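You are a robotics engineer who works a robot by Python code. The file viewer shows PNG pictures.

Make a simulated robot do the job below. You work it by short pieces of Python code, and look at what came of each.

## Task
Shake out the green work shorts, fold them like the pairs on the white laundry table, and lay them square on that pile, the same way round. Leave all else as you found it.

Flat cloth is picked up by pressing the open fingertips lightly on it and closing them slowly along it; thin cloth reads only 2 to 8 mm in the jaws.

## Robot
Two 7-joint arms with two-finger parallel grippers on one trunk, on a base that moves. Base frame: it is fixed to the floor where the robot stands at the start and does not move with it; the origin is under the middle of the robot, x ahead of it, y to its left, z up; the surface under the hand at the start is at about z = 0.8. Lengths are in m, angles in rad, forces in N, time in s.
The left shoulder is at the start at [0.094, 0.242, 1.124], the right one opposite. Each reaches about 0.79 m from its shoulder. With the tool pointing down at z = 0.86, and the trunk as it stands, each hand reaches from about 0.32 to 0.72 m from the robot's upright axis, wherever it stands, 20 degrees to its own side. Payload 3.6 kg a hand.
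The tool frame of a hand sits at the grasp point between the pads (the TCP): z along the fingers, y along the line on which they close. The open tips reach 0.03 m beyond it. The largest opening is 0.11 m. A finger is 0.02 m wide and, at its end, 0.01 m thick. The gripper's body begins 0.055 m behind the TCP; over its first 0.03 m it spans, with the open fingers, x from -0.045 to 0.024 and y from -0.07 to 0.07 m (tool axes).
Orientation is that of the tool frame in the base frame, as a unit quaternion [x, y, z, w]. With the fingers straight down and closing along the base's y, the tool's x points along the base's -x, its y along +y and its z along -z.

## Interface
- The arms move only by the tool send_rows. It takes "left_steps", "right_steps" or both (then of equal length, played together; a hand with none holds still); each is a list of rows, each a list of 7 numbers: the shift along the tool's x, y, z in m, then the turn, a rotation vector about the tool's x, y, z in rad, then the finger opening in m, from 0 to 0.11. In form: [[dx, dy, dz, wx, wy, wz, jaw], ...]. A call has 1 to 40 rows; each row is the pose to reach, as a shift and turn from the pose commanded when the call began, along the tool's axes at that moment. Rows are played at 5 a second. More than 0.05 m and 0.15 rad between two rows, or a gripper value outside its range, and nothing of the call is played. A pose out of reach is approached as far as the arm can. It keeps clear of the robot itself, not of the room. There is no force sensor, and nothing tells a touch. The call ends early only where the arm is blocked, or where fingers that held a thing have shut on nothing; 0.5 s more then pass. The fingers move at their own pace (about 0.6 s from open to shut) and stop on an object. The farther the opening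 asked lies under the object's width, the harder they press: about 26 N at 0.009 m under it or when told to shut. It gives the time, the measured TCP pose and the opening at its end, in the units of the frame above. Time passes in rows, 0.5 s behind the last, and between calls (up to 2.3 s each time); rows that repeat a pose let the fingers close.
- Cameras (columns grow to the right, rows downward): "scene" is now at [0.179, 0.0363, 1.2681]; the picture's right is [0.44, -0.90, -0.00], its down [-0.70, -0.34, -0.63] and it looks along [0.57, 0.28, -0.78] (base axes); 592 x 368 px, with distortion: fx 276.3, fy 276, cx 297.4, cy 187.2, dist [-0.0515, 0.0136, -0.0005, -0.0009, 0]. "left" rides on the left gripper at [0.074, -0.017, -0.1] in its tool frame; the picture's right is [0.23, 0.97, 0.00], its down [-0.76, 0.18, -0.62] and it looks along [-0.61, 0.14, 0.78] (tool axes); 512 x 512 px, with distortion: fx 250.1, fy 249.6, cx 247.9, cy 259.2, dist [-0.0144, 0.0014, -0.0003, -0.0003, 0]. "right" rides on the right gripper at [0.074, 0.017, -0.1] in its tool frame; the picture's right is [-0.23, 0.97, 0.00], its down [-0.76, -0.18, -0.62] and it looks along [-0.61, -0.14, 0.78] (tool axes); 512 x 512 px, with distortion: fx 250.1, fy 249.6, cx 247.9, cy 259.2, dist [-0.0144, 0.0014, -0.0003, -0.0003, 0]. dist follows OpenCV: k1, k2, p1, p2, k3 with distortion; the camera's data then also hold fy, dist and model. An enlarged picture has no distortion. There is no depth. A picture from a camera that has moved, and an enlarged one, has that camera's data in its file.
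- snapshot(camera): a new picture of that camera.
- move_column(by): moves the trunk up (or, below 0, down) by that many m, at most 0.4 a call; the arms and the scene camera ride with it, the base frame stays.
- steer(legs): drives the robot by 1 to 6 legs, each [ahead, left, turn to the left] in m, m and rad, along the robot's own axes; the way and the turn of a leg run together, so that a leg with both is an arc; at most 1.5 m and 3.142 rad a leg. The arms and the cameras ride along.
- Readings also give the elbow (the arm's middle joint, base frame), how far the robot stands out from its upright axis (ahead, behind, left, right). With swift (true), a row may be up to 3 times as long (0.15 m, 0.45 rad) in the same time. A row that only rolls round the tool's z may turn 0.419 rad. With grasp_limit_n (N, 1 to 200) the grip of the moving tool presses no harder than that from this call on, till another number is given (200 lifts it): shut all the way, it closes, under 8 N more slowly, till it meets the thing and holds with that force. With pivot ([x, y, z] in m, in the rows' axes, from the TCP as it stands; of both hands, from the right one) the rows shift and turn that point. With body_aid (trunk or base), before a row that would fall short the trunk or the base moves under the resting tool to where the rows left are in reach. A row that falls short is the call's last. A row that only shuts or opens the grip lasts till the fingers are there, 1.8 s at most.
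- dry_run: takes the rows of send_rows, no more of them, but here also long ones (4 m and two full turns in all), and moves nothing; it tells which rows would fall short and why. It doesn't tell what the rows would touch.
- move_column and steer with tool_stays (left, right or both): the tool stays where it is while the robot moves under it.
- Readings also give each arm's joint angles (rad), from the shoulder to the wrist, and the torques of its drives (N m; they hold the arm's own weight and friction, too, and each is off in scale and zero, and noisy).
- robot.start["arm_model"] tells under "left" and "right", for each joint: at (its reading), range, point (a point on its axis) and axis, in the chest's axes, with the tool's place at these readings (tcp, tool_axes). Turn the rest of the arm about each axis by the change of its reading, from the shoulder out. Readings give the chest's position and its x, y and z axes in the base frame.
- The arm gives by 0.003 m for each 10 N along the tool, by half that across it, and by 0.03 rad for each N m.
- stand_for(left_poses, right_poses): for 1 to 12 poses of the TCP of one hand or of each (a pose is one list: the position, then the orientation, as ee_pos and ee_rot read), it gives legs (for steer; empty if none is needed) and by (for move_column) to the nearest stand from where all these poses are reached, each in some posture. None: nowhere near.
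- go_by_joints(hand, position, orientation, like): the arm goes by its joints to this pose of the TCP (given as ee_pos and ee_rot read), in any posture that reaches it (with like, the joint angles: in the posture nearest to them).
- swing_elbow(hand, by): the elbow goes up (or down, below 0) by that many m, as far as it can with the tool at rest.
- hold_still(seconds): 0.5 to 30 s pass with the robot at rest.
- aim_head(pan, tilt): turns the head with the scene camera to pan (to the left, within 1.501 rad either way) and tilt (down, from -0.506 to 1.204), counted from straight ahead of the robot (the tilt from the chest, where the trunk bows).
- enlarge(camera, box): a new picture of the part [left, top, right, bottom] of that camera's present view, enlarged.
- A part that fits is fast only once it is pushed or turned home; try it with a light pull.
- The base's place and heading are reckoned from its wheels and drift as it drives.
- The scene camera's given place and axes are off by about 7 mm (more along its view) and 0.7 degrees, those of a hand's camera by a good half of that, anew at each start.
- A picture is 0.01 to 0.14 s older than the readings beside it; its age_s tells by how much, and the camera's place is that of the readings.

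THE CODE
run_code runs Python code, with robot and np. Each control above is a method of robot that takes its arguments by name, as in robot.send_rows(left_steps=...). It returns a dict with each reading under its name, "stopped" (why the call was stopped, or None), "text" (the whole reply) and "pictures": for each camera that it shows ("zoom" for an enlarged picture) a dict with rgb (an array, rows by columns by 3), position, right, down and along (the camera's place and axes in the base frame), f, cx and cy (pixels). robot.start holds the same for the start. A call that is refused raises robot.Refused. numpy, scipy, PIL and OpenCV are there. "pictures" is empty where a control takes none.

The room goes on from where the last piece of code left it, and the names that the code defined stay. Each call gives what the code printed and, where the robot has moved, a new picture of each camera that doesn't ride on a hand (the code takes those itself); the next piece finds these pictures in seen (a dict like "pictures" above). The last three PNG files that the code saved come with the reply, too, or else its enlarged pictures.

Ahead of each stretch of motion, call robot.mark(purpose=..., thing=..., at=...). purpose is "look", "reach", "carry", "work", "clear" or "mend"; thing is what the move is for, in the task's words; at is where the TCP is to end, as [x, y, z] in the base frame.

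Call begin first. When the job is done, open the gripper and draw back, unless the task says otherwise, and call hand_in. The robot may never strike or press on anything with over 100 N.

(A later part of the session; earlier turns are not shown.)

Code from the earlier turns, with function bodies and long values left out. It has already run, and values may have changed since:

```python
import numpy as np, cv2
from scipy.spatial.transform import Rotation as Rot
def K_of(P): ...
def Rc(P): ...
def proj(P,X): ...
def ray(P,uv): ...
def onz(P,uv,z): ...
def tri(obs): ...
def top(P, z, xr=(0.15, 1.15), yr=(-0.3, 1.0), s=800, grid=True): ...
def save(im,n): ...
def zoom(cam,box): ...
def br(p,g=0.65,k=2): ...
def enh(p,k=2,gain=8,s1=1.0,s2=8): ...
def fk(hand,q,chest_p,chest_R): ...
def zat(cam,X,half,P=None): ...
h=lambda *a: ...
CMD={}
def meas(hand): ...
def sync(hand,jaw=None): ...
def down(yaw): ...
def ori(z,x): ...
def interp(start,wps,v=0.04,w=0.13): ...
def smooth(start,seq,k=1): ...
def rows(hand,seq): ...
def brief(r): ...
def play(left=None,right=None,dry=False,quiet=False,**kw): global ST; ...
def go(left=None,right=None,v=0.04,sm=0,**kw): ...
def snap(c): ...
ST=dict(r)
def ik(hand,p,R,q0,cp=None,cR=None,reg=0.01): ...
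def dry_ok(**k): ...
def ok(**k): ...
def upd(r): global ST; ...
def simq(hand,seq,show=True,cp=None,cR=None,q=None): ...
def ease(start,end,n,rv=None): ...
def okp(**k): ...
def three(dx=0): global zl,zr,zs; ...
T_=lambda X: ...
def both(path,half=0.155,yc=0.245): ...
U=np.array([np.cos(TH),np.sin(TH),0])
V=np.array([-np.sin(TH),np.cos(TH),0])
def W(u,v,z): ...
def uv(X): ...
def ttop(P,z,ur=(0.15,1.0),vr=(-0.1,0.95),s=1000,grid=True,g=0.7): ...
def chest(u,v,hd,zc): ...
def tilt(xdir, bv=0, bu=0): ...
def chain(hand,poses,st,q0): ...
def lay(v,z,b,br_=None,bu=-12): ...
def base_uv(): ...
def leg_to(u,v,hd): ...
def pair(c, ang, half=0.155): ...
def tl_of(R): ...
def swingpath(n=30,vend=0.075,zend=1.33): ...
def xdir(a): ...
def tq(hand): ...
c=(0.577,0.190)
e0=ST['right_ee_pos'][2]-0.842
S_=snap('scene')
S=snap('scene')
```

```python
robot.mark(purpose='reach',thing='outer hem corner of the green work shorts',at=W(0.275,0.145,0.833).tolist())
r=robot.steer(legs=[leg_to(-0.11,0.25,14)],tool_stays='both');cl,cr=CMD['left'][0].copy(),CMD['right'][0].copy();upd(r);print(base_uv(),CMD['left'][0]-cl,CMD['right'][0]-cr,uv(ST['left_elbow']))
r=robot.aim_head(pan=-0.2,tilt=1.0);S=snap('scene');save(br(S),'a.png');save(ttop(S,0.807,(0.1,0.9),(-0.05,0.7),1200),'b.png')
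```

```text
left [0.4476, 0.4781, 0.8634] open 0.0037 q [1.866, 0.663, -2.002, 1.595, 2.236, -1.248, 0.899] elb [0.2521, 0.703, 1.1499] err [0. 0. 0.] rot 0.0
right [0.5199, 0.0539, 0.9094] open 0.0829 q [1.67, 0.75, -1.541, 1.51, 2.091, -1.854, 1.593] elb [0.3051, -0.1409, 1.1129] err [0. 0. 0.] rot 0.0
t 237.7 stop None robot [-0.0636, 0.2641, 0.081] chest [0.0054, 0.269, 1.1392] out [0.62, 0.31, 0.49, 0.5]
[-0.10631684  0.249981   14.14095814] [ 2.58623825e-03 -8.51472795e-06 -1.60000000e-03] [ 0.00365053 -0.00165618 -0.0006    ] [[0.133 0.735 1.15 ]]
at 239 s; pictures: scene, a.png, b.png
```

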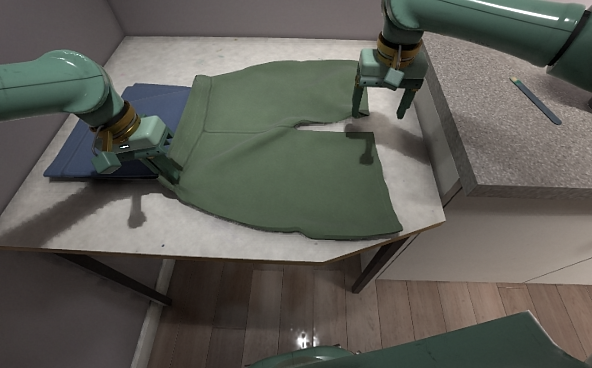

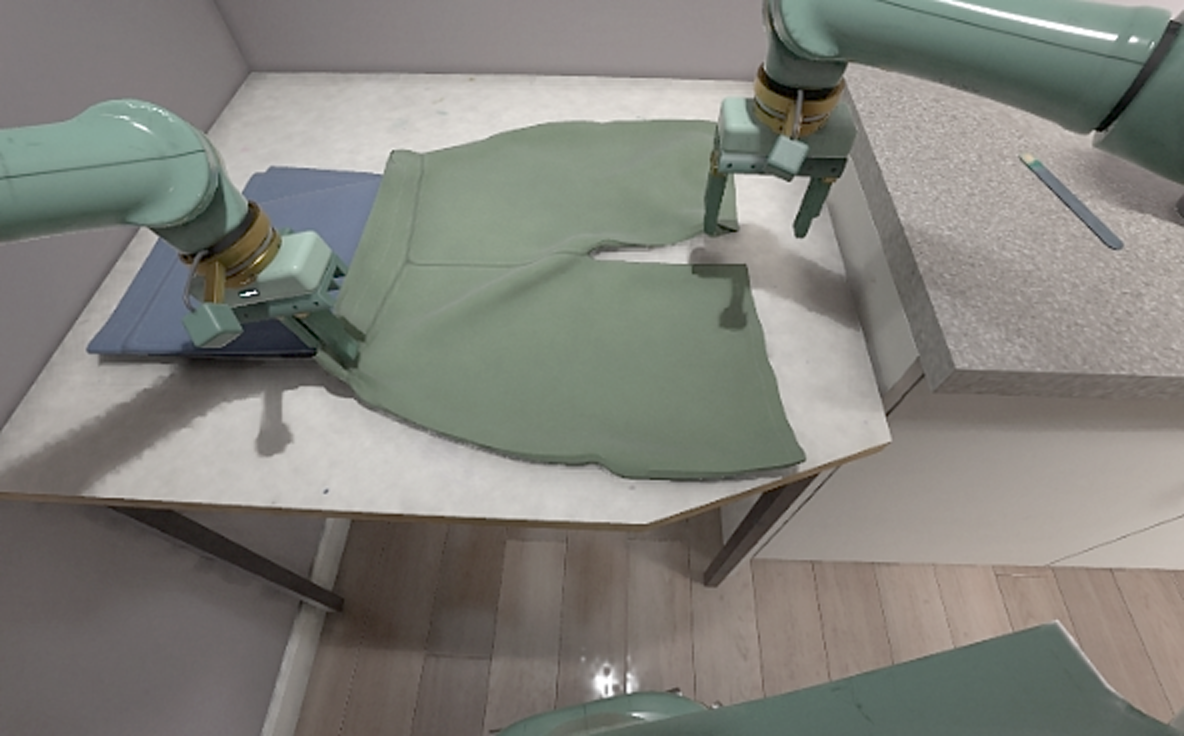

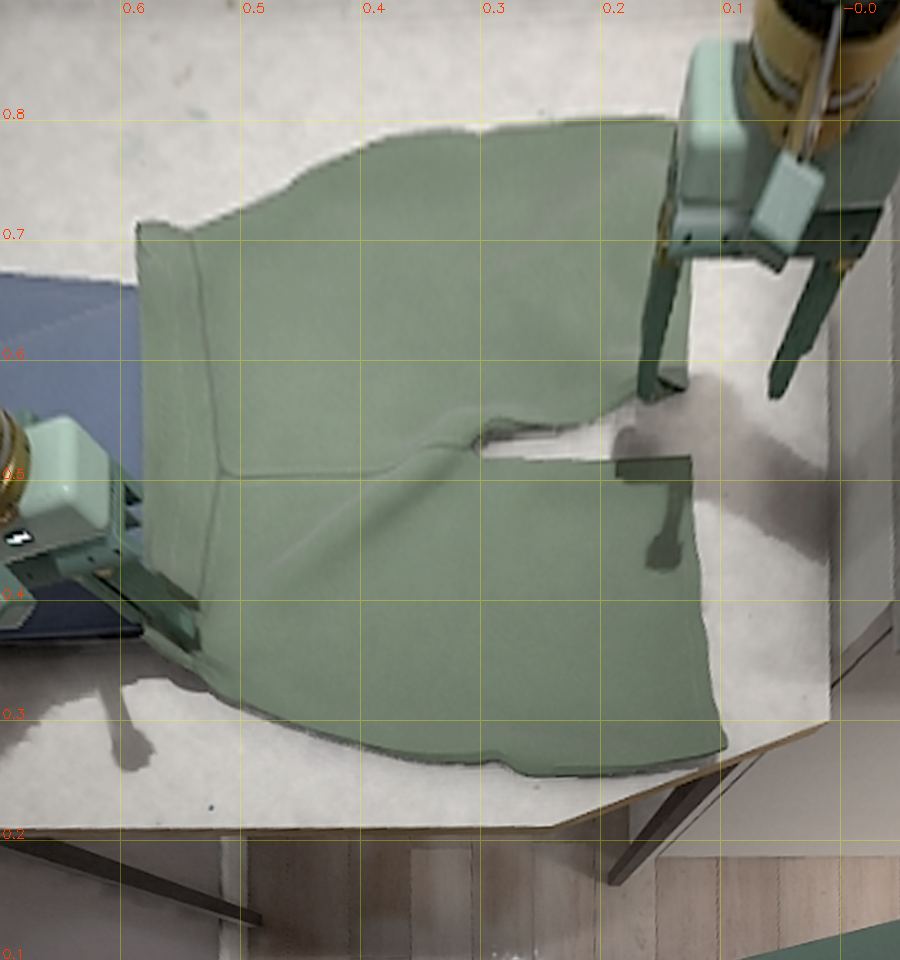

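```python
Rp=tilt(-V,0,0)
sr=ease(CMD['right'],(W(0.277,0.135,0.885),Rp,0.054),18)
robot.mark(purpose='reach',thing='outer hem corner of the green work shorts',at=W(0.277,0.135,0.833).tolist())
if okp(right=sr+interp(sr[-1],[(W(0.277,0.135,0.833),None,None)])):
    r=play(right=sr)
    Rc_=snap('right');save(br(Rc_,0.5),'a.png');save(ttop(Rc_,0.806,(0.2,0.4),(0.04,0.3),4000,g=0.5),'b.png')
```

```text
every row is in reach
left [0.4477, 0.4781, 0.8634] open 0.0037 q [1.866, 0.663, -2.002, 1.595, 2.236, -1.248, 0.899] elb [0.2521, 0.703, 1.1499] err [0.0001 0.     0.    ] rot 0.0
right [0.2952, 0.087, 0.8843] open 0.0548 q [1.473, 0.988, -1.508, 2.431, 1.944, -1.92, 0.733] elb [0.2509, -0.1991, 1.081] err [-0.0003 -0.0004 -0.0007] rot 0.003
t 242.8 stop None robot [-0.0635, 0.2641, 0.081] chest [0.0055, 0.269, 1.1392] out [0.6, 0.31, 0.49, 0.55]
at 243 s; pictures: scene, a.png, b.png
```

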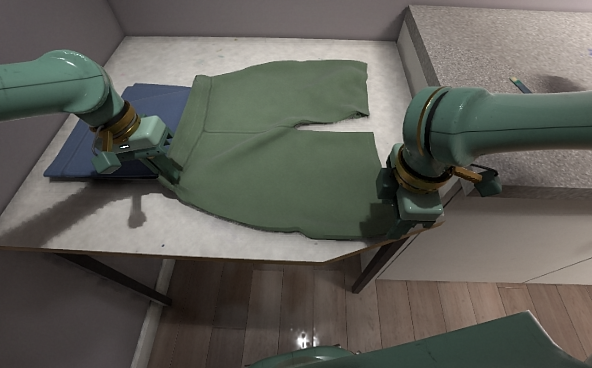

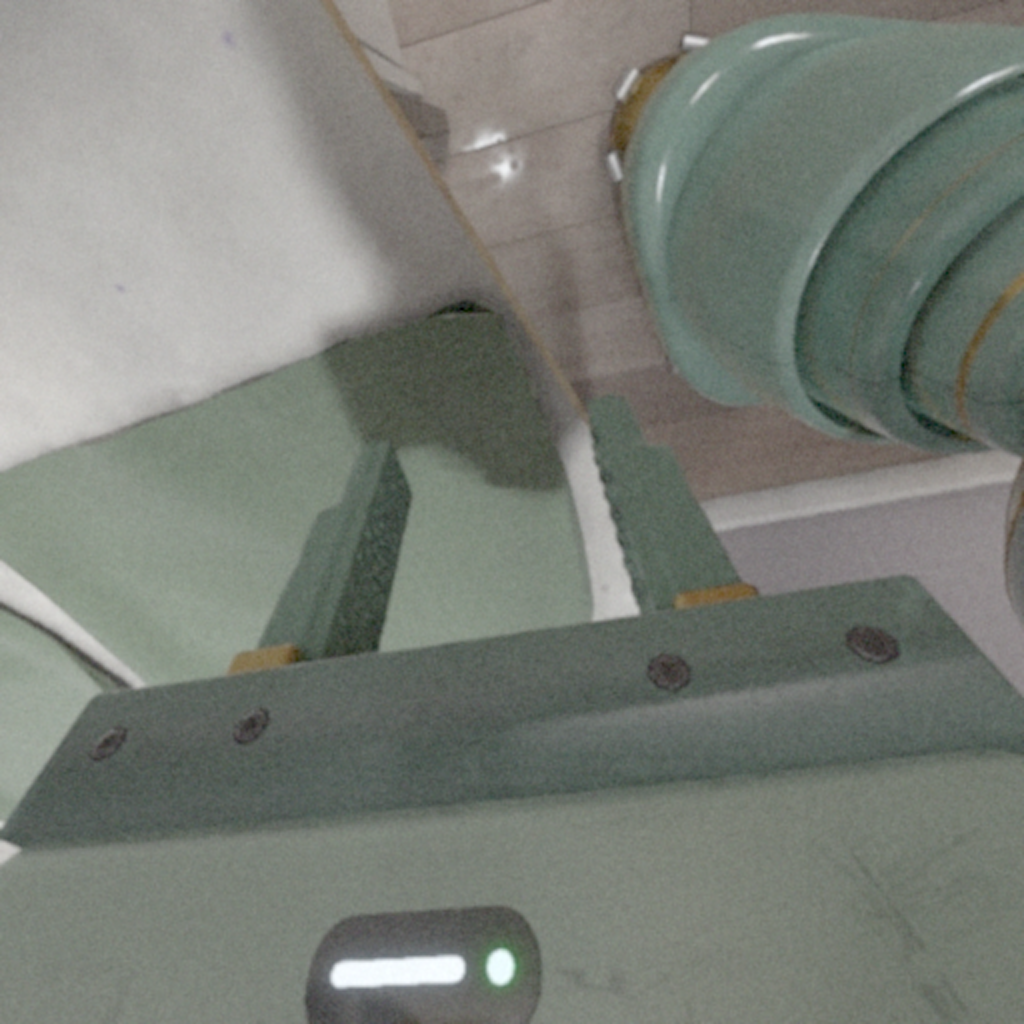

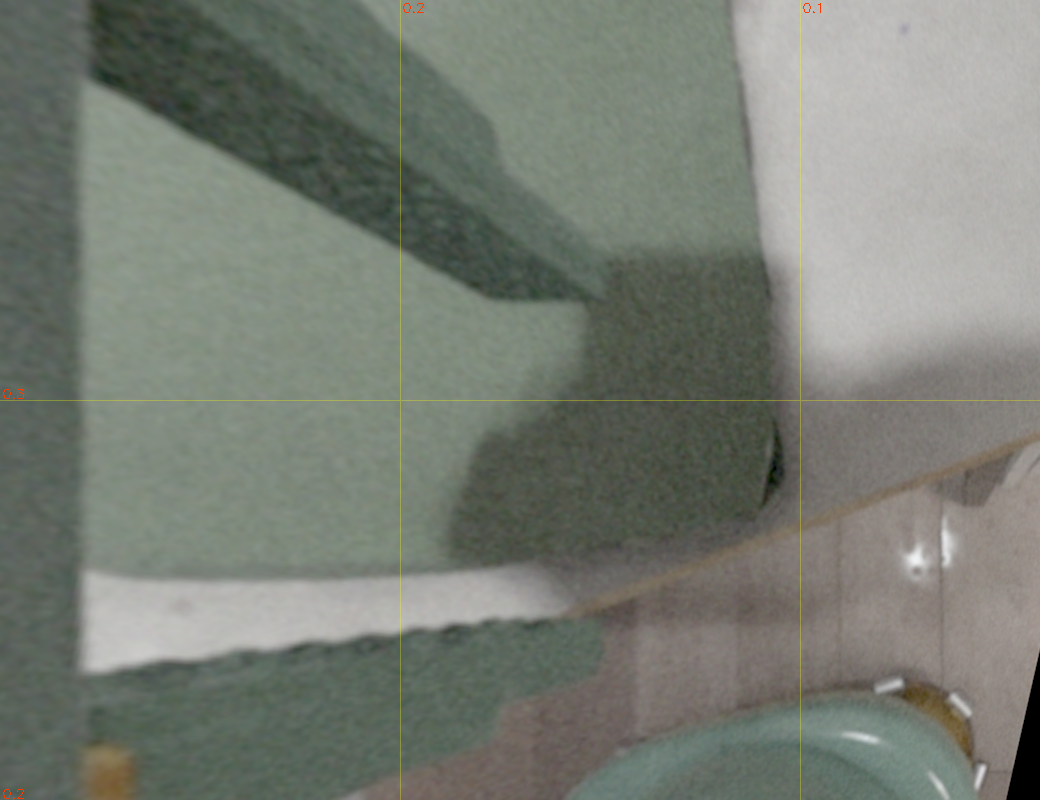

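```python
r=go(right=[(W(0.28,0.137,0.845),None,None,2),(W(0.28,0.137,0.8335),None,None,2)]);e=ST['right_ee_pos'][2]-0.8335
zc=0.8335
if e<0.0005:
    zc=0.8315;r=go(right=[(W(0.28,0.137,zc),None,None,1)])
r=go(right=[(W(0.303,0.137,zc),None,0.004,9),(None,None,0.0,1)])
save(br(zoom('right',[140,120,360,340]),0.45),'a.png')
```

```text
left [0.4477, 0.4781, 0.8636] open 0.0037 q [1.866, 0.663, -2.002, 1.597, 2.236, -1.248, 0.899] elb [0.2521, 0.703, 1.1499] err [0.0001 0.     0.0002] rot 0.0
right [0.2987, 0.0884, 0.834] open 0.0549 q [1.326, 0.965, -1.538, 2.36, 1.742, -1.84, 0.656] elb [0.2462, -0.1951, 1.0511] err [-0.0001 -0.0005  0.0005] rot 0.003
t 244.0 stop None robot [-0.0635, 0.2641, 0.081] chest [0.0053, 0.2689, 1.1393] out [0.6, 0.31, 0.49, 0.54]
left [0.4475, 0.4782, 0.8636] open 0.0037 q [1.866, 0.663, -2.002, 1.595, 2.236, -1.248, 0.899] elb [0.2521, 0.703, 1.1499] err [-0.0001  0.0001  0.0002] rot 0.0
right [0.2988, 0.0882, 0.8331] open 0.0549 q [1.325, 0.965, -1.538, 2.36, 1.733, -1.84, 0.658] elb [0.2452, -0.195, 1.0509] err [ 0.     -0.0007  0.0016] rot 0.007
t 244.3 stop None robot [-0.0635, 0.2641, 0.081] chest [0.0051, 0.269, 1.1394] out [0.6, 0.31, 0.49, 0.54]
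left [0.4473, 0.4783, 0.8636] open 0.0038 q [1.866, 0.663, -2.002, 1.595, 2.236, -1.246, 0.899] elb [0.2521, 0.703, 1.1499] err [-0.0003  0.0002  0.0002] rot 0.002
right [0.3206, 0.0856, 0.8334] open 0.0102 q [1.332, 0.962, -1.513, 2.286, 1.756, -1.819, 0.576] elb [0.2472, -0.1941, 1.0521] err [-0.0009  0.0005  0.0019] rot 0.006
t 246.6 stop None robot [-0.0635, 0.2641, 0.081] chest [0.0046, 0.2694, 1.1394] out [0.6, 0.31, 0.49, 0.54]
at 247 s; pictures: scene, a.png
```

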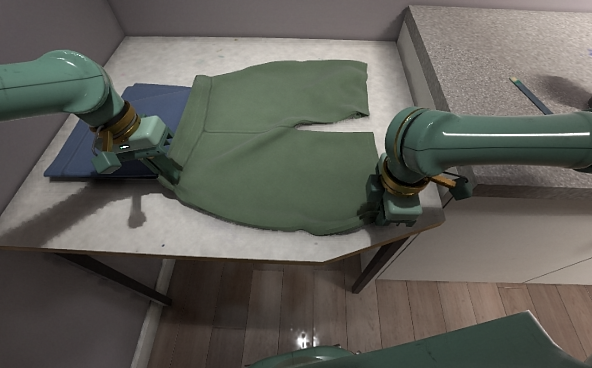

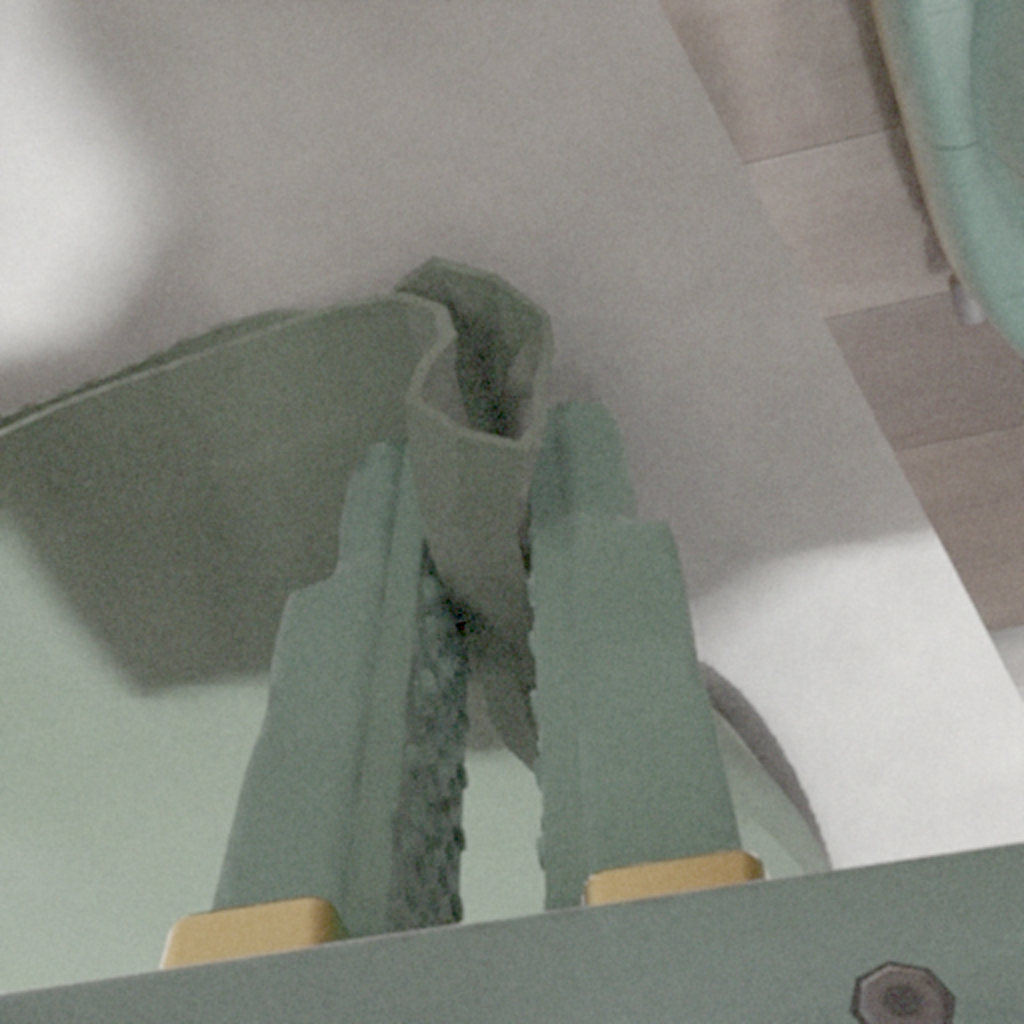

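```python
def lori(roll,bv,bu=0): return tilt(-U,bv,bu)*Rot.from_rotvec([0,0,-np.radians(roll)])
def arc(hand,th):
    t=np.radians(th)
    if hand=='left':
        s=th/180;return W(0.511-0.148*np.cos(t),0.546,0.864+0.012*s+0.10*np.sin(t)),lori(135*s,15+28*np.sin(t),-8*s)
    s=th/180;return W(0.533-0.23*np.cos(t),0.137+0.018*s,0.834+0.014*s+0.195*np.sin(t)),tilt(-V,0,0)
for st,ths in (((-0.106,0.25,14,1.139),(0,20,40,62)),((0.04,0.25,14,1.139),(110,130,150,165,180)),((0.04,0.25,14,1.08),(110,130,150,165,180)),((0.04,0.27,14,1.08),(110,130,150,165,180))):
    print(st)
    for hd in('left','right'):
        o=chain(hd,[arc(hd,t) for t in ths],st,ST[hd+'_joint angles']);print('  ',hd,[(float(x[0]),x[1][3],x[1][6],x[2][1]) for x in o])
print(robot.hold_still(seconds=0.5)['right_opening'])
```

```text
(-0.106, 0.25, 14, 1.139)
   left [(0.0, 1.59, 0.89, 0.74), (0.0, 1.55, 1.0, 0.74), (0.0, 1.4, 1.12, 0.74), (0.0, 1.11, 1.32, 0.71)]
   right [(0.0, 2.27, 0.57, -0.15), (0.0, 2.29, 0.62, -0.15), (0.0, 2.15, 0.57, -0.14), (0.0, 1.85, 0.44, -0.12)]
(0.04, 0.25, 14, 1.139)
   left [(0.0, 1.3, 1.93, 0.74), (0.0, 1.05, 2.16, 0.7), (0.0, 0.83, 2.38, 0.66), (0.0, 0.74, 2.57, 0.63), (0.0, 0.74, 2.78, 0.62)]
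   right [(0.0, 1.65, 0.34, -0.1), (0.0, 1.3, 0.09, -0.06), (0.0, 0.93, -0.2, -0.01), (0.0, 0.66, -0.43, 0.03), (0.0, 0.36, -0.65, 0.07)]
(0.04, 0.25, 14, 1.08)
   left [(0.0, 1.39, 2.09, 0.75), (0.0, 1.17, 2.3, 0.72), (0.0, 0.99, 2.52, 0.68), (0.0, 0.93, 2.7, 0.66), (0.0, 0.95, 2.9, 0.64)]
   right [(0.0, 1.65, 0.42, -0.09), (0.0, 1.33, 0.2, -0.06), (0.0, 1.04, -0.06, -0.02), (0.0, 0.86, -0.24, 0.0), (0.0, 0.76, -0.36, 0.02)]
(0.04, 0.27, 14, 1.08)
   left [(0.0, 1.43, 2.08, 0.76), (0.0, 1.2, 2.31, 0.73), (0.0, 1.03, 2.53, 0.7), (0.0, 0.96, 2.71, 0.67), (0.0, 0.97, 2.92, 0.65)]
   right [(0.0, 1.67, 0.4, -0.09), (0.0, 1.36, 0.18, -0.05), (0.0, 1.07, -0.07, -0.02), (0.0, 0.89, -0.25, 0.01), (0.0, 0.8, -0.37, 0.02)]
0.0102
at 247 s; pictures: scene
```

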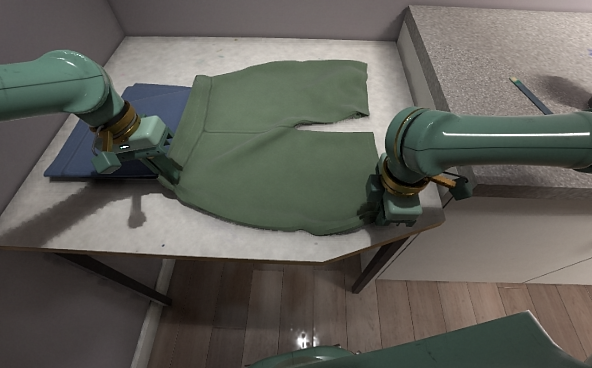

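```python
ths=np.linspace(0,62,13)[1:]
sl=[(*arc('left',t),0.0) for t in ths];sr=[(*arc('right',t),0.0) for t in ths]
robot.mark(purpose='work',thing='fold the green work shorts leg on leg',at=arc('right',180)[0].tolist())
if okp(left=sl,right=sr):
    r=play(left=sl,right=sr)
    save(br(snap('scene')),'a.png');save(np.hstack([br(snap('left'),0.55,1.5),br(snap('right'),0.55,1.5)]),'b.png')
```

```text
every row is in reach
left [0.5253, 0.4661, 0.9569] open 0.0037 q [1.707, 0.6, -1.576, 1.126, 2.679, -1.559, 1.452] elb [0.2649, 0.6849, 1.12] err [-0.0003  0.0005  0.0005] rot 0.006
right [0.4427, 0.0715, 1.0114] open 0.0101 q [1.813, 0.855, -1.421, 1.862, 2.405, -2.161, 0.447] elb [0.287, -0.168, 1.1511] err [-0.0001  0.0004  0.0004] rot 0.003
t 250.0 stop None robot [-0.0635, 0.2641, 0.081] chest [0.0056, 0.2694, 1.1394] out [0.69, 0.31, 0.46, 0.53]
at 251 s; pictures: scene, a.png, b.png
```

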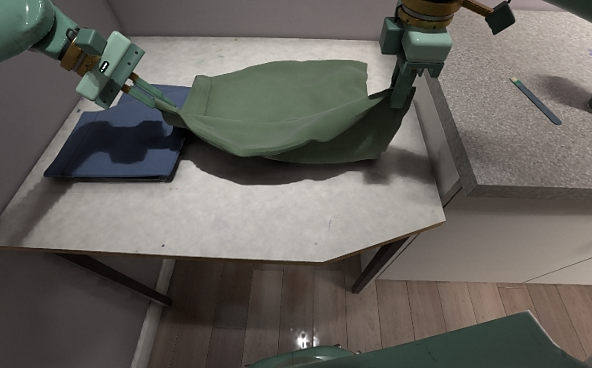

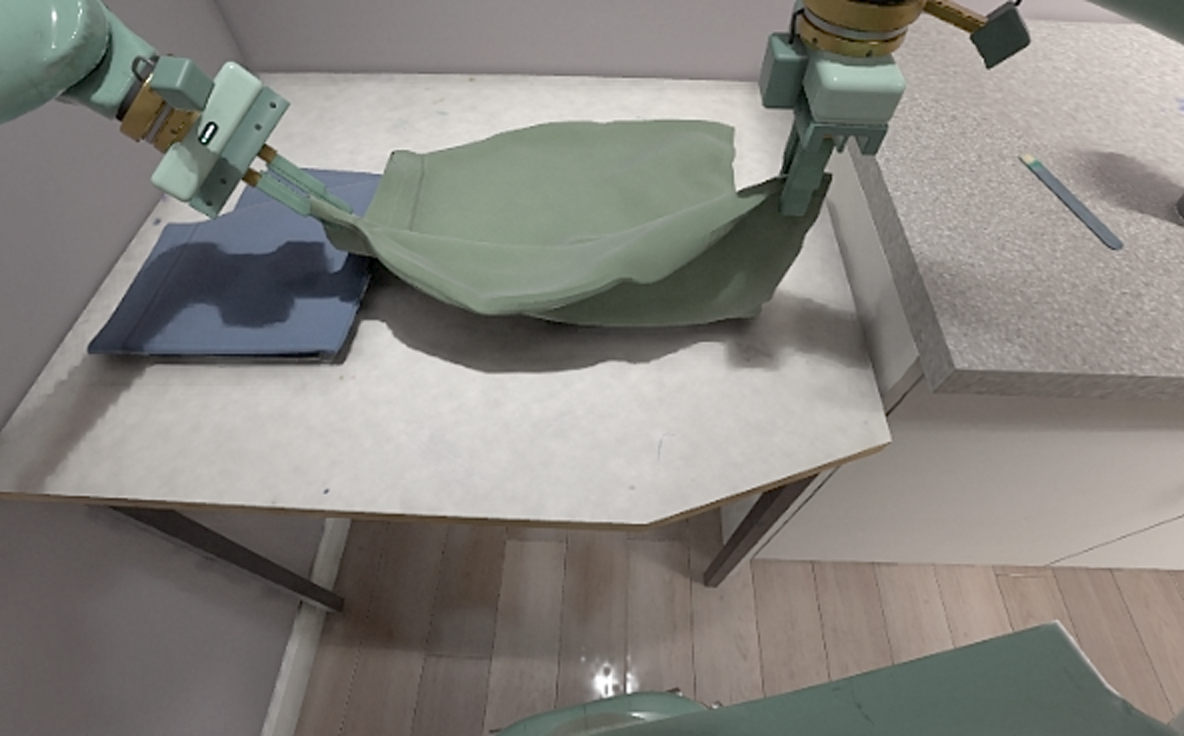

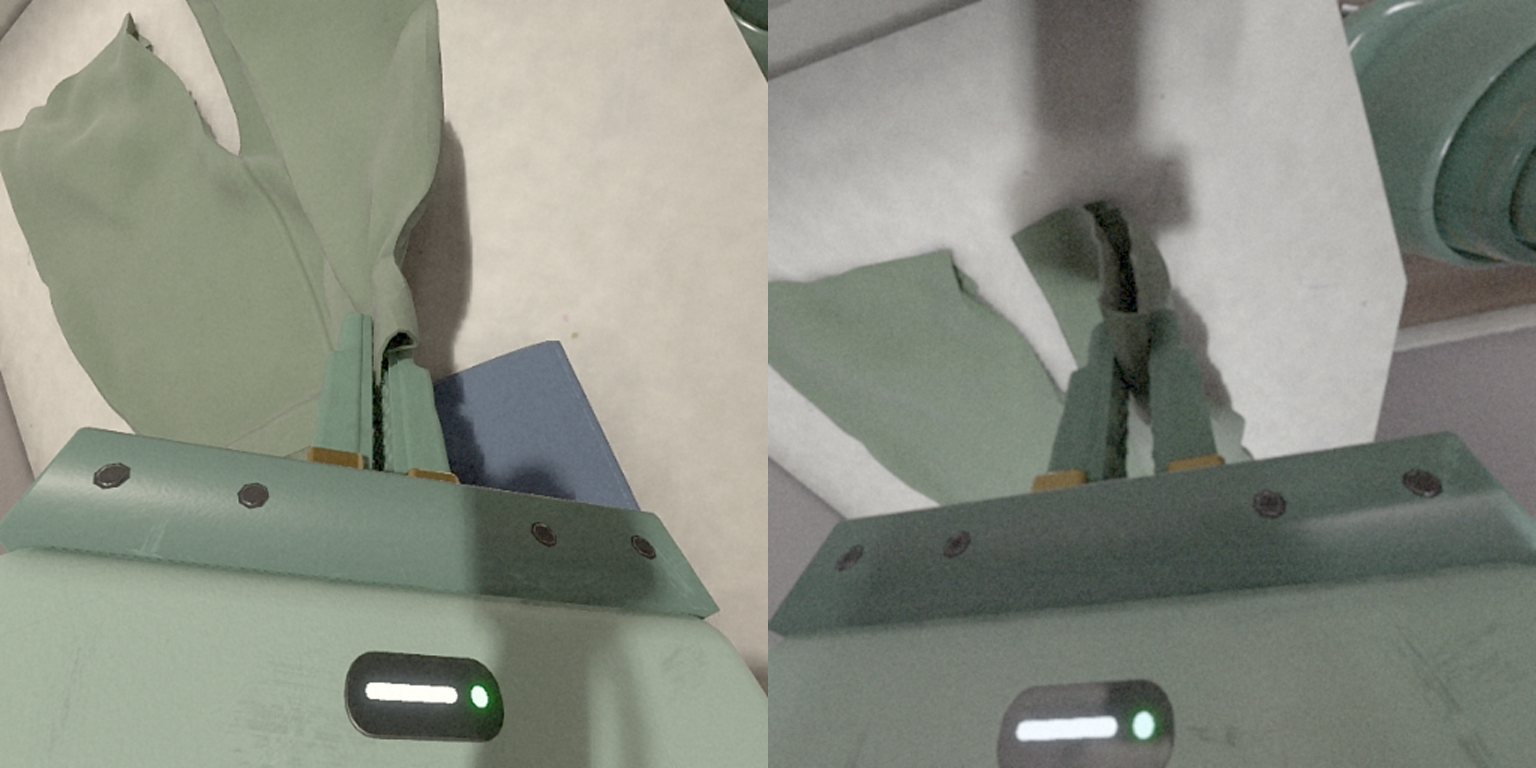

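```python
r=robot.steer(legs=[leg_to(0.035,0.26,14)],tool_stays='both');upd(r);print(base_uv(),uv(ST['left_elbow']))
r=robot.move_column(by=-0.045,tool_stays='both');upd(r)
print(uv([CMD['left'][0],CMD['right'][0]]))
def arc2(hand,th):
    t=np.radians(th);s=th/180
    if hand=='left':
        return W(0.511-0.146*np.cos(t),0.546,0.864+0.014*s+0.103*np.sin(t)),lori(130*s,15+28*np.sin(t),-8*s)
    b=np.clip((th-62)/25,0,1)
    return W(0.531-0.228*np.cos(t),0.137+0.016*s,0.834+0.016*s+(0.195+0.018*b)*np.sin(t)),tilt(-V,0,0)
ths=np.linspace(62,150,17)[1:]
sl=[(*arc2('left',t),0.0) for t in ths];sr=[(*arc2('right',t),0.0) for t in ths]
print(okp(left=sl+[(*arc2('left',t),0.0) for t in (160,170,180)],right=sr+[(*arc2('right',t),0.0) for t in (160,170,180)]))
r=robot.aim_head(pan=-0.2,tilt=0.85)
```

```text
left [0.525, 0.466, 0.9566] open 0.0037 q [1.695, 1.031, -1.585, 1.874, 2.48, -1.321, 1.635] elb [0.311, 0.7648, 1.1219] err [0. 0. 0.] rot 0.0
right [0.442, 0.0717, 1.0111] open 0.0101 q [1.897, 0.986, -1.443, 2.407, 2.491, -2.065, 0.81] elb [0.3961, -0.2118, 1.165] err [0. 0. 0.] rot 0.0
t 255.7 stop None robot [0.076, 0.2493, 0.078] chest [0.1462, 0.2561, 1.1391] out [0.55, 0.3, 0.56, 0.55]
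[ 0.03381134  0.25842462 13.9690708 ] [[0.181 0.806 1.122]]
left [0.525, 0.4659, 0.9571] open 0.0037 q [1.84, 1.077, -1.546, 1.958, 2.552, -1.395, 1.754] elb [0.317, 0.7739, 1.0929] err [0. 0. 0.] rot 0.0
right [0.4424, 0.0721, 1.0114] open 0.0101 q [2.114, 0.983, -1.414, 2.41, 2.709, -2.121, 0.873] elb [0.4069, -0.2101, 1.15] err [0. 0. 0.] rot 0.0
t 257.3 stop None robot [0.076, 0.2493, 0.078] chest [0.1647, 0.2574, 1.0928] out [0.54, 0.3, 0.57, 0.55]
[[0.441 0.546 0.957]
 [0.424 0.144 1.011]]
every row is in reach
True
at 259 s; pictures: scene
```

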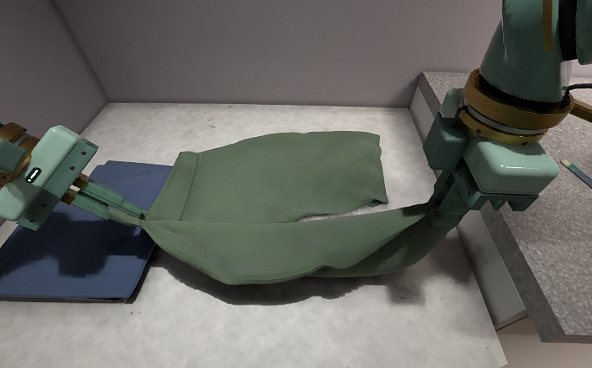

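```python
import inspect
print(len(sl),len(sr))
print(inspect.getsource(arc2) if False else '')
print([np.round(uv(p[0]),3) for p in (sl[0],sl[-1],sr[0],sr[-1])])
print(np.round(uv(CMD['left'][0]),3),np.round(uv(CMD['right'][0]),3))
robot.mark(purpose='work',thing='green work shorts',at=list(map(float,sr[-1][0])))
r=play(left=sl,right=sr)
P=snap('scene');save(br(P),'a.png')
```

```text
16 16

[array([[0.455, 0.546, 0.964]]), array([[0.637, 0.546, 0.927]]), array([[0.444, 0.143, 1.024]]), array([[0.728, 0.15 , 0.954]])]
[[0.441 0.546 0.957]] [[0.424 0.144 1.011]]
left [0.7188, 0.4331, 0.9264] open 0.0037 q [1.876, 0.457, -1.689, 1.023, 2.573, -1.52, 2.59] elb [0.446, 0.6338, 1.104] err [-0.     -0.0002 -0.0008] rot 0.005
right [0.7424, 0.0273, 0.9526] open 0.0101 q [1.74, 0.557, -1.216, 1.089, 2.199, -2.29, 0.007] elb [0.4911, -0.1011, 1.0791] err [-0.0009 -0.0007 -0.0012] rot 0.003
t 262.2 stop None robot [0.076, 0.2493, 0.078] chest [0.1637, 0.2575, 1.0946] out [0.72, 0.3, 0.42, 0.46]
at 262 s; pictures: scene, a.png
```

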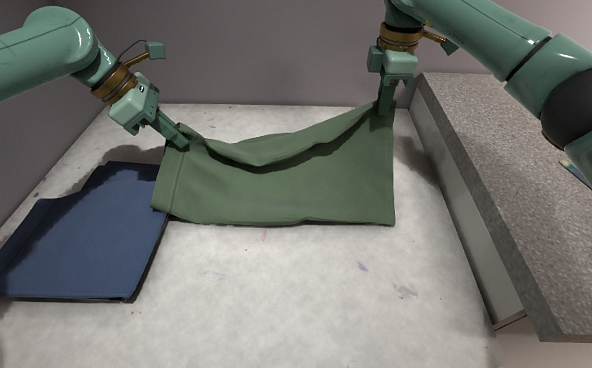

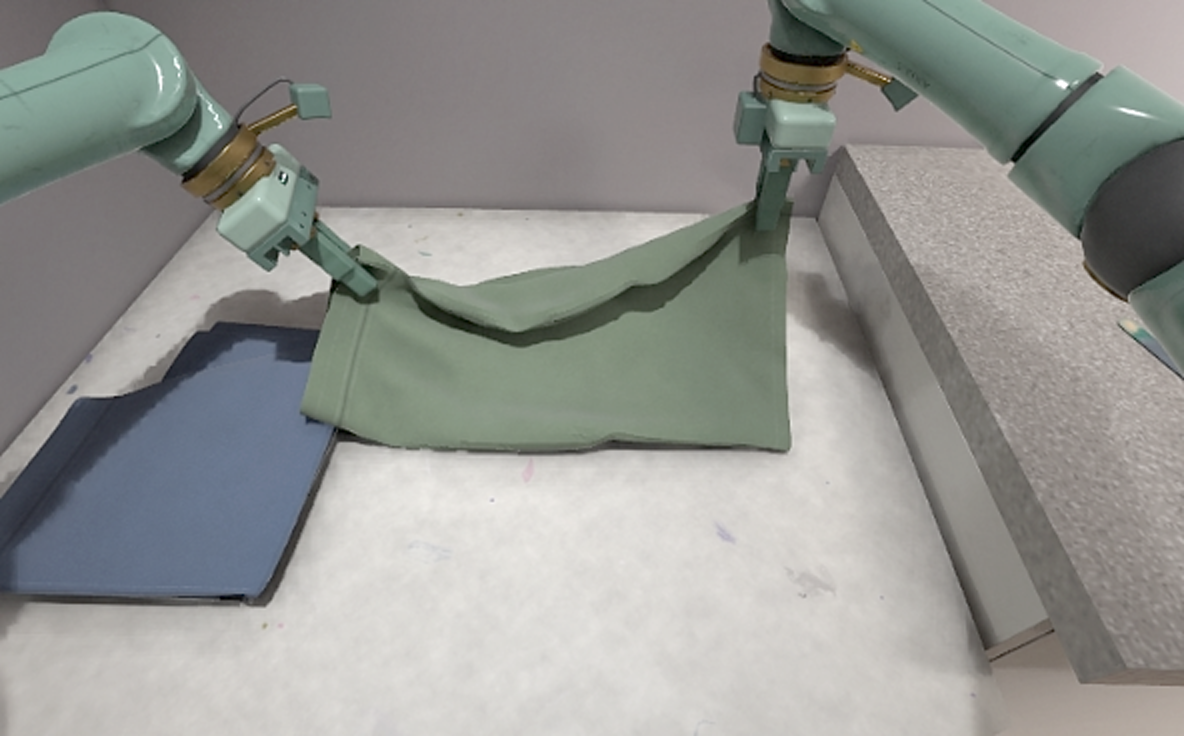

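```python
Zs=zoom('scene',[130,80,430,250]);save(br(Zs,k=1),'a.png')
L=snap('left');save(br(L),'b.png')
Rr=snap('right');save(br(Rr),'c.png')
for t in (150,160,170,180):
    for hd in ('left','right'):
        p=arc2(hd,t);print(hd,t,np.round(uv(p[0]),3),p[1] if False else '',p[2:] )
```

```text
left 150 [[0.637 0.546 0.927]]  ()
right 150 [[0.728 0.15  0.954]]  ()
left 160 [[0.648 0.546 0.912]]  ()
right 160 [[0.745 0.151 0.921]]  ()
left 170 [[0.655 0.546 0.895]]  ()
right 170 [[0.756 0.152 0.886]]  ()
left 180 [[0.657 0.546 0.878]]  ()
right 180 [[0.759 0.153 0.85 ]]  ()
at 263 s; pictures: a.png, b.png, c.png
```

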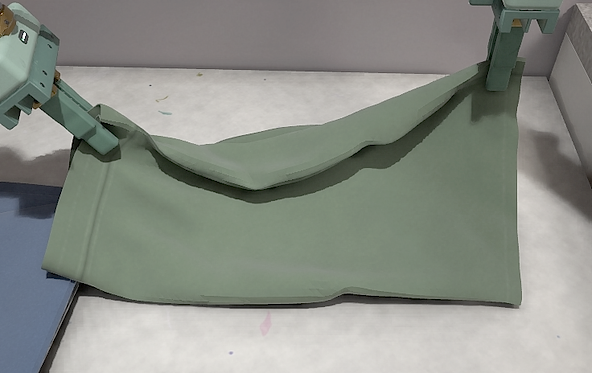

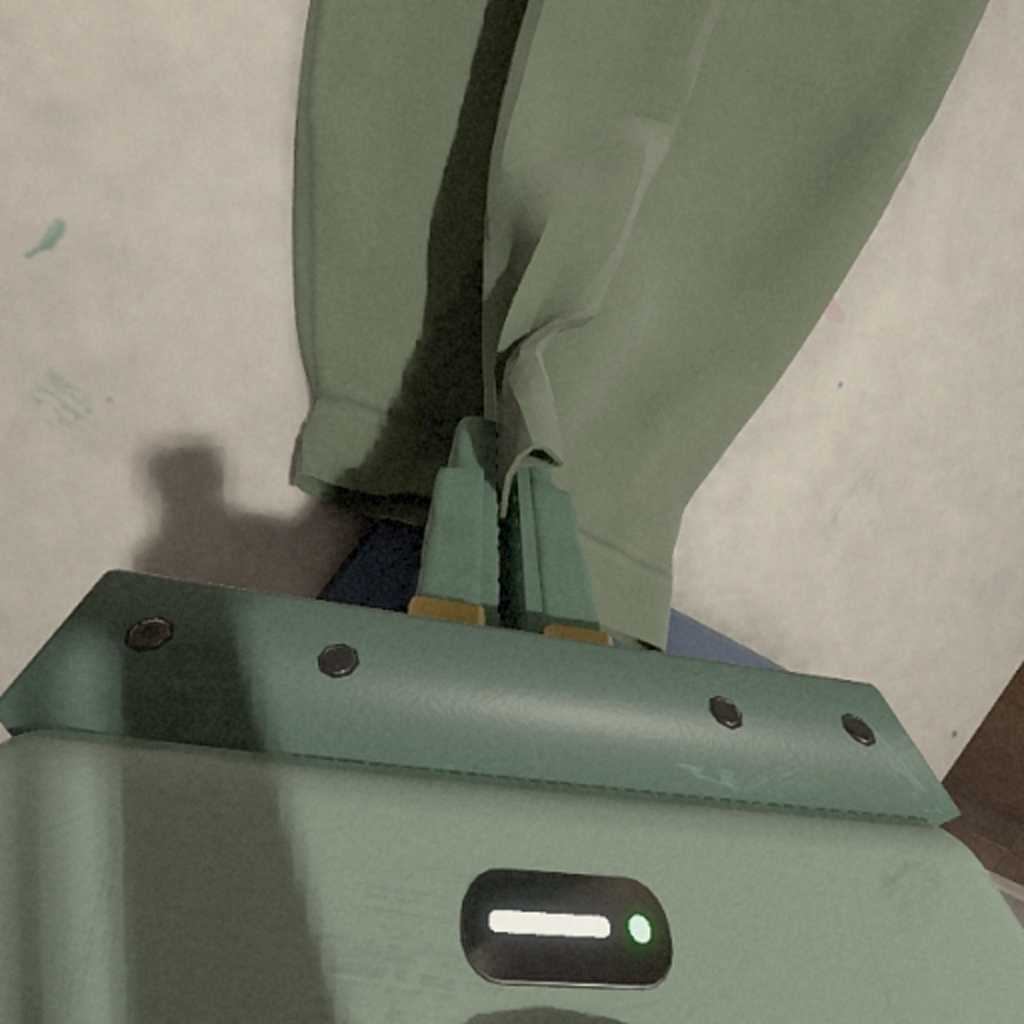

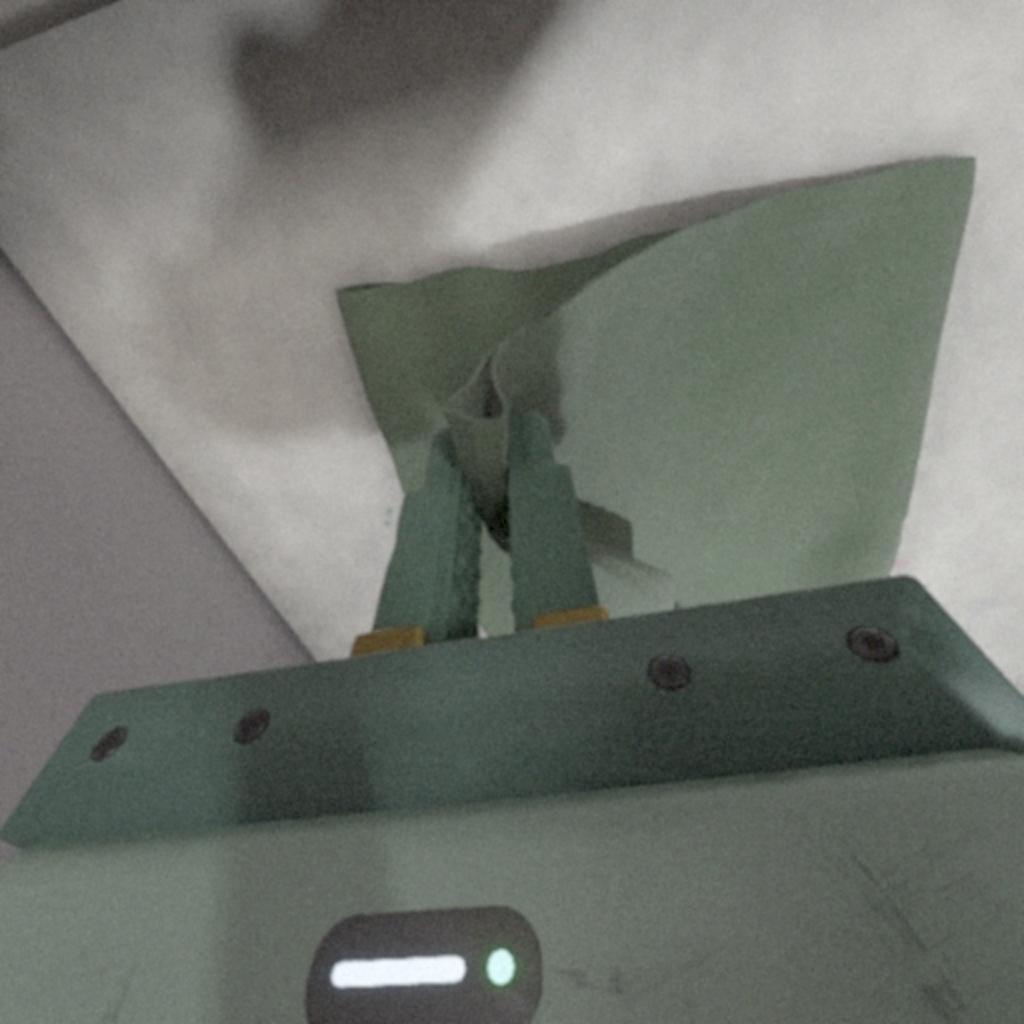

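```python
f=lambda X:np.round(uv(X),3)
print('static hem corner',f(onz(Rr,h(338,290),0.806)),'inner hem top',f(onz(Rr,h(975,157),0.808)))
print('static waist corner',f(onz(L,h(297,482),0.812)),f(onz(L,h(297,482),0.82)),'band',f(onz(L,h(315,400),0.808)))
print('side',f(onz(L,h(295,200),0.805)),f(onz(L,h(310,5),0.805)))
print('centre waist',f(onz(L,h(668,648),0.83)),f(onz(L,h(683,515),0.815)),f(onz(L,h(985,5),0.808)))
P=snap('scene')
for q in [(302,412),(400,447),(610,440),(790,448)]:
    print(q,f(onz(P,h(*q),0.808)))
print('waist fold tri',f(tri([(P,h(302,412)),(L,h(668,648))])[0]) if isinstance(tri([(P,h(302,412)),(L,h(668,648))]),tuple) else f(tri([(P,h(302,412)),(L,h(668,648))])))
for hd in ('left','right'):
    p=arc2(hd,180);R=p[1]
    M=R.as_matrix() if hasattr(R,'as_matrix') else R
    print(hd,[np.round([M[:,i]@U,M[:,i]@V,M[2,i]],2) for i in range(3)])
    M=CMD[hd][1];M=M.as_matrix() if hasattr(M,'as_matrix') else M
    print(' now',[np.round([M[:,i]@U,M[:,i]@V,M[2,i]],2) for i in range(3)])
print(type(R), sl[0])
```

```text
static hem corner [[0.795 0.118 0.806]] inner hem top [[0.525 0.129 0.808]]
static waist corner [[0.695 0.586 0.812]] [[0.694 0.584 0.82 ]] band [[0.705 0.55  0.808]]
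side [[0.75  0.48  0.805]] [[0.777 0.412 0.805]]
centre waist [[0.499 0.572 0.83 ]] [[0.522 0.509 0.815]] [[0.517 0.214 0.808]]
(302, 412) [[0.549 0.595 0.808]]
(400, 447) [[0.513 0.487 0.808]]
(610, 440) [[0.53  0.292 0.808]]
(790, 448) [[0.528 0.125 0.808]]
waist fold tri [[0.517 0.567 0.852]]
left [array([ 0.64, -0.72,  0.28]), array([-0.76, -0.65,  0.07]), array([ 0.13, -0.26, -0.96])]
 now [array([ 0.31, -0.81,  0.49]), array([-0.94, -0.32,  0.07]), array([ 0.1 , -0.48, -0.87])]
right [array([ 0., -1.,  0.]), array([-1., -0.,  0.]), array([ 0.,  0., -1.])]
 now [array([ 0., -1.,  0.]), array([-1., -0.,  0.]), array([ 0.,  0., -1.])]
<class 'scipy.spatial.transform._rotation.Rotation'> (array([0.5390024 , 0.46339412, 0.96440959]), Rotation.from_matrix(array([[-0.74645082, -0.66186889, -0.06885316],
                            [-0.46886513,  0.59654493, -0.65138286],
                            [ 0.47220405, -0.45394242, -0.7556187 ]])), 0.0)
at 263 s; pictures: none, as the robot has not moved
```

```python
ths=[157,164,170,175,178,180]
sl=[arc2('left',t)+(0.0,) for t in ths]; sr=[arc2('right',t)+(0.0,) for t in ths]
sl=[(p+U*0.006*(i+1)/6,R,j) for i,(p,R,j) in enumerate(sl)]
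sr=[(p+U*0.008*(i+1)/6-V*0.004*(i+1)/6,R,j) for i,(p,R,j) in enumerate(sr)]
print(CMD['left'][2],CMD['right'][2])
robot.mark(purpose='work',thing='green work shorts',at=list(map(float,sr[-1][0])))
r=play(left=sl,right=sr)
P=snap('scene');save(br(P),'a.png')
L=snap('left');save(br(L),'b.png')
Rr=snap('right');save(br(Rr),'c.png')
```

```text
0.0 0.0
left [0.7443, 0.4289, 0.8776] open 0.0037 q [1.887, 0.312, -1.862, 0.922, 2.403, -1.405, 2.962] elb [0.463, 0.593, 1.1029] err [ 0.0003 -0.0002 -0.0004] rot 0.004
right [0.781, 0.02, 0.8491] open 0.0101 q [1.587, 0.398, -1.147, 0.731, 1.843, -1.995, -0.386] elb [0.5011, -0.0547, 1.0339] err [-0.0001 -0.0004 -0.0009] rot 0.003
t 264.5 stop None robot [0.076, 0.2493, 0.078] chest [0.1638, 0.2574, 1.0946] out [0.74, 0.3, 0.39, 0.41]
at 265 s; pictures: scene, a.png, b.png, c.png
```

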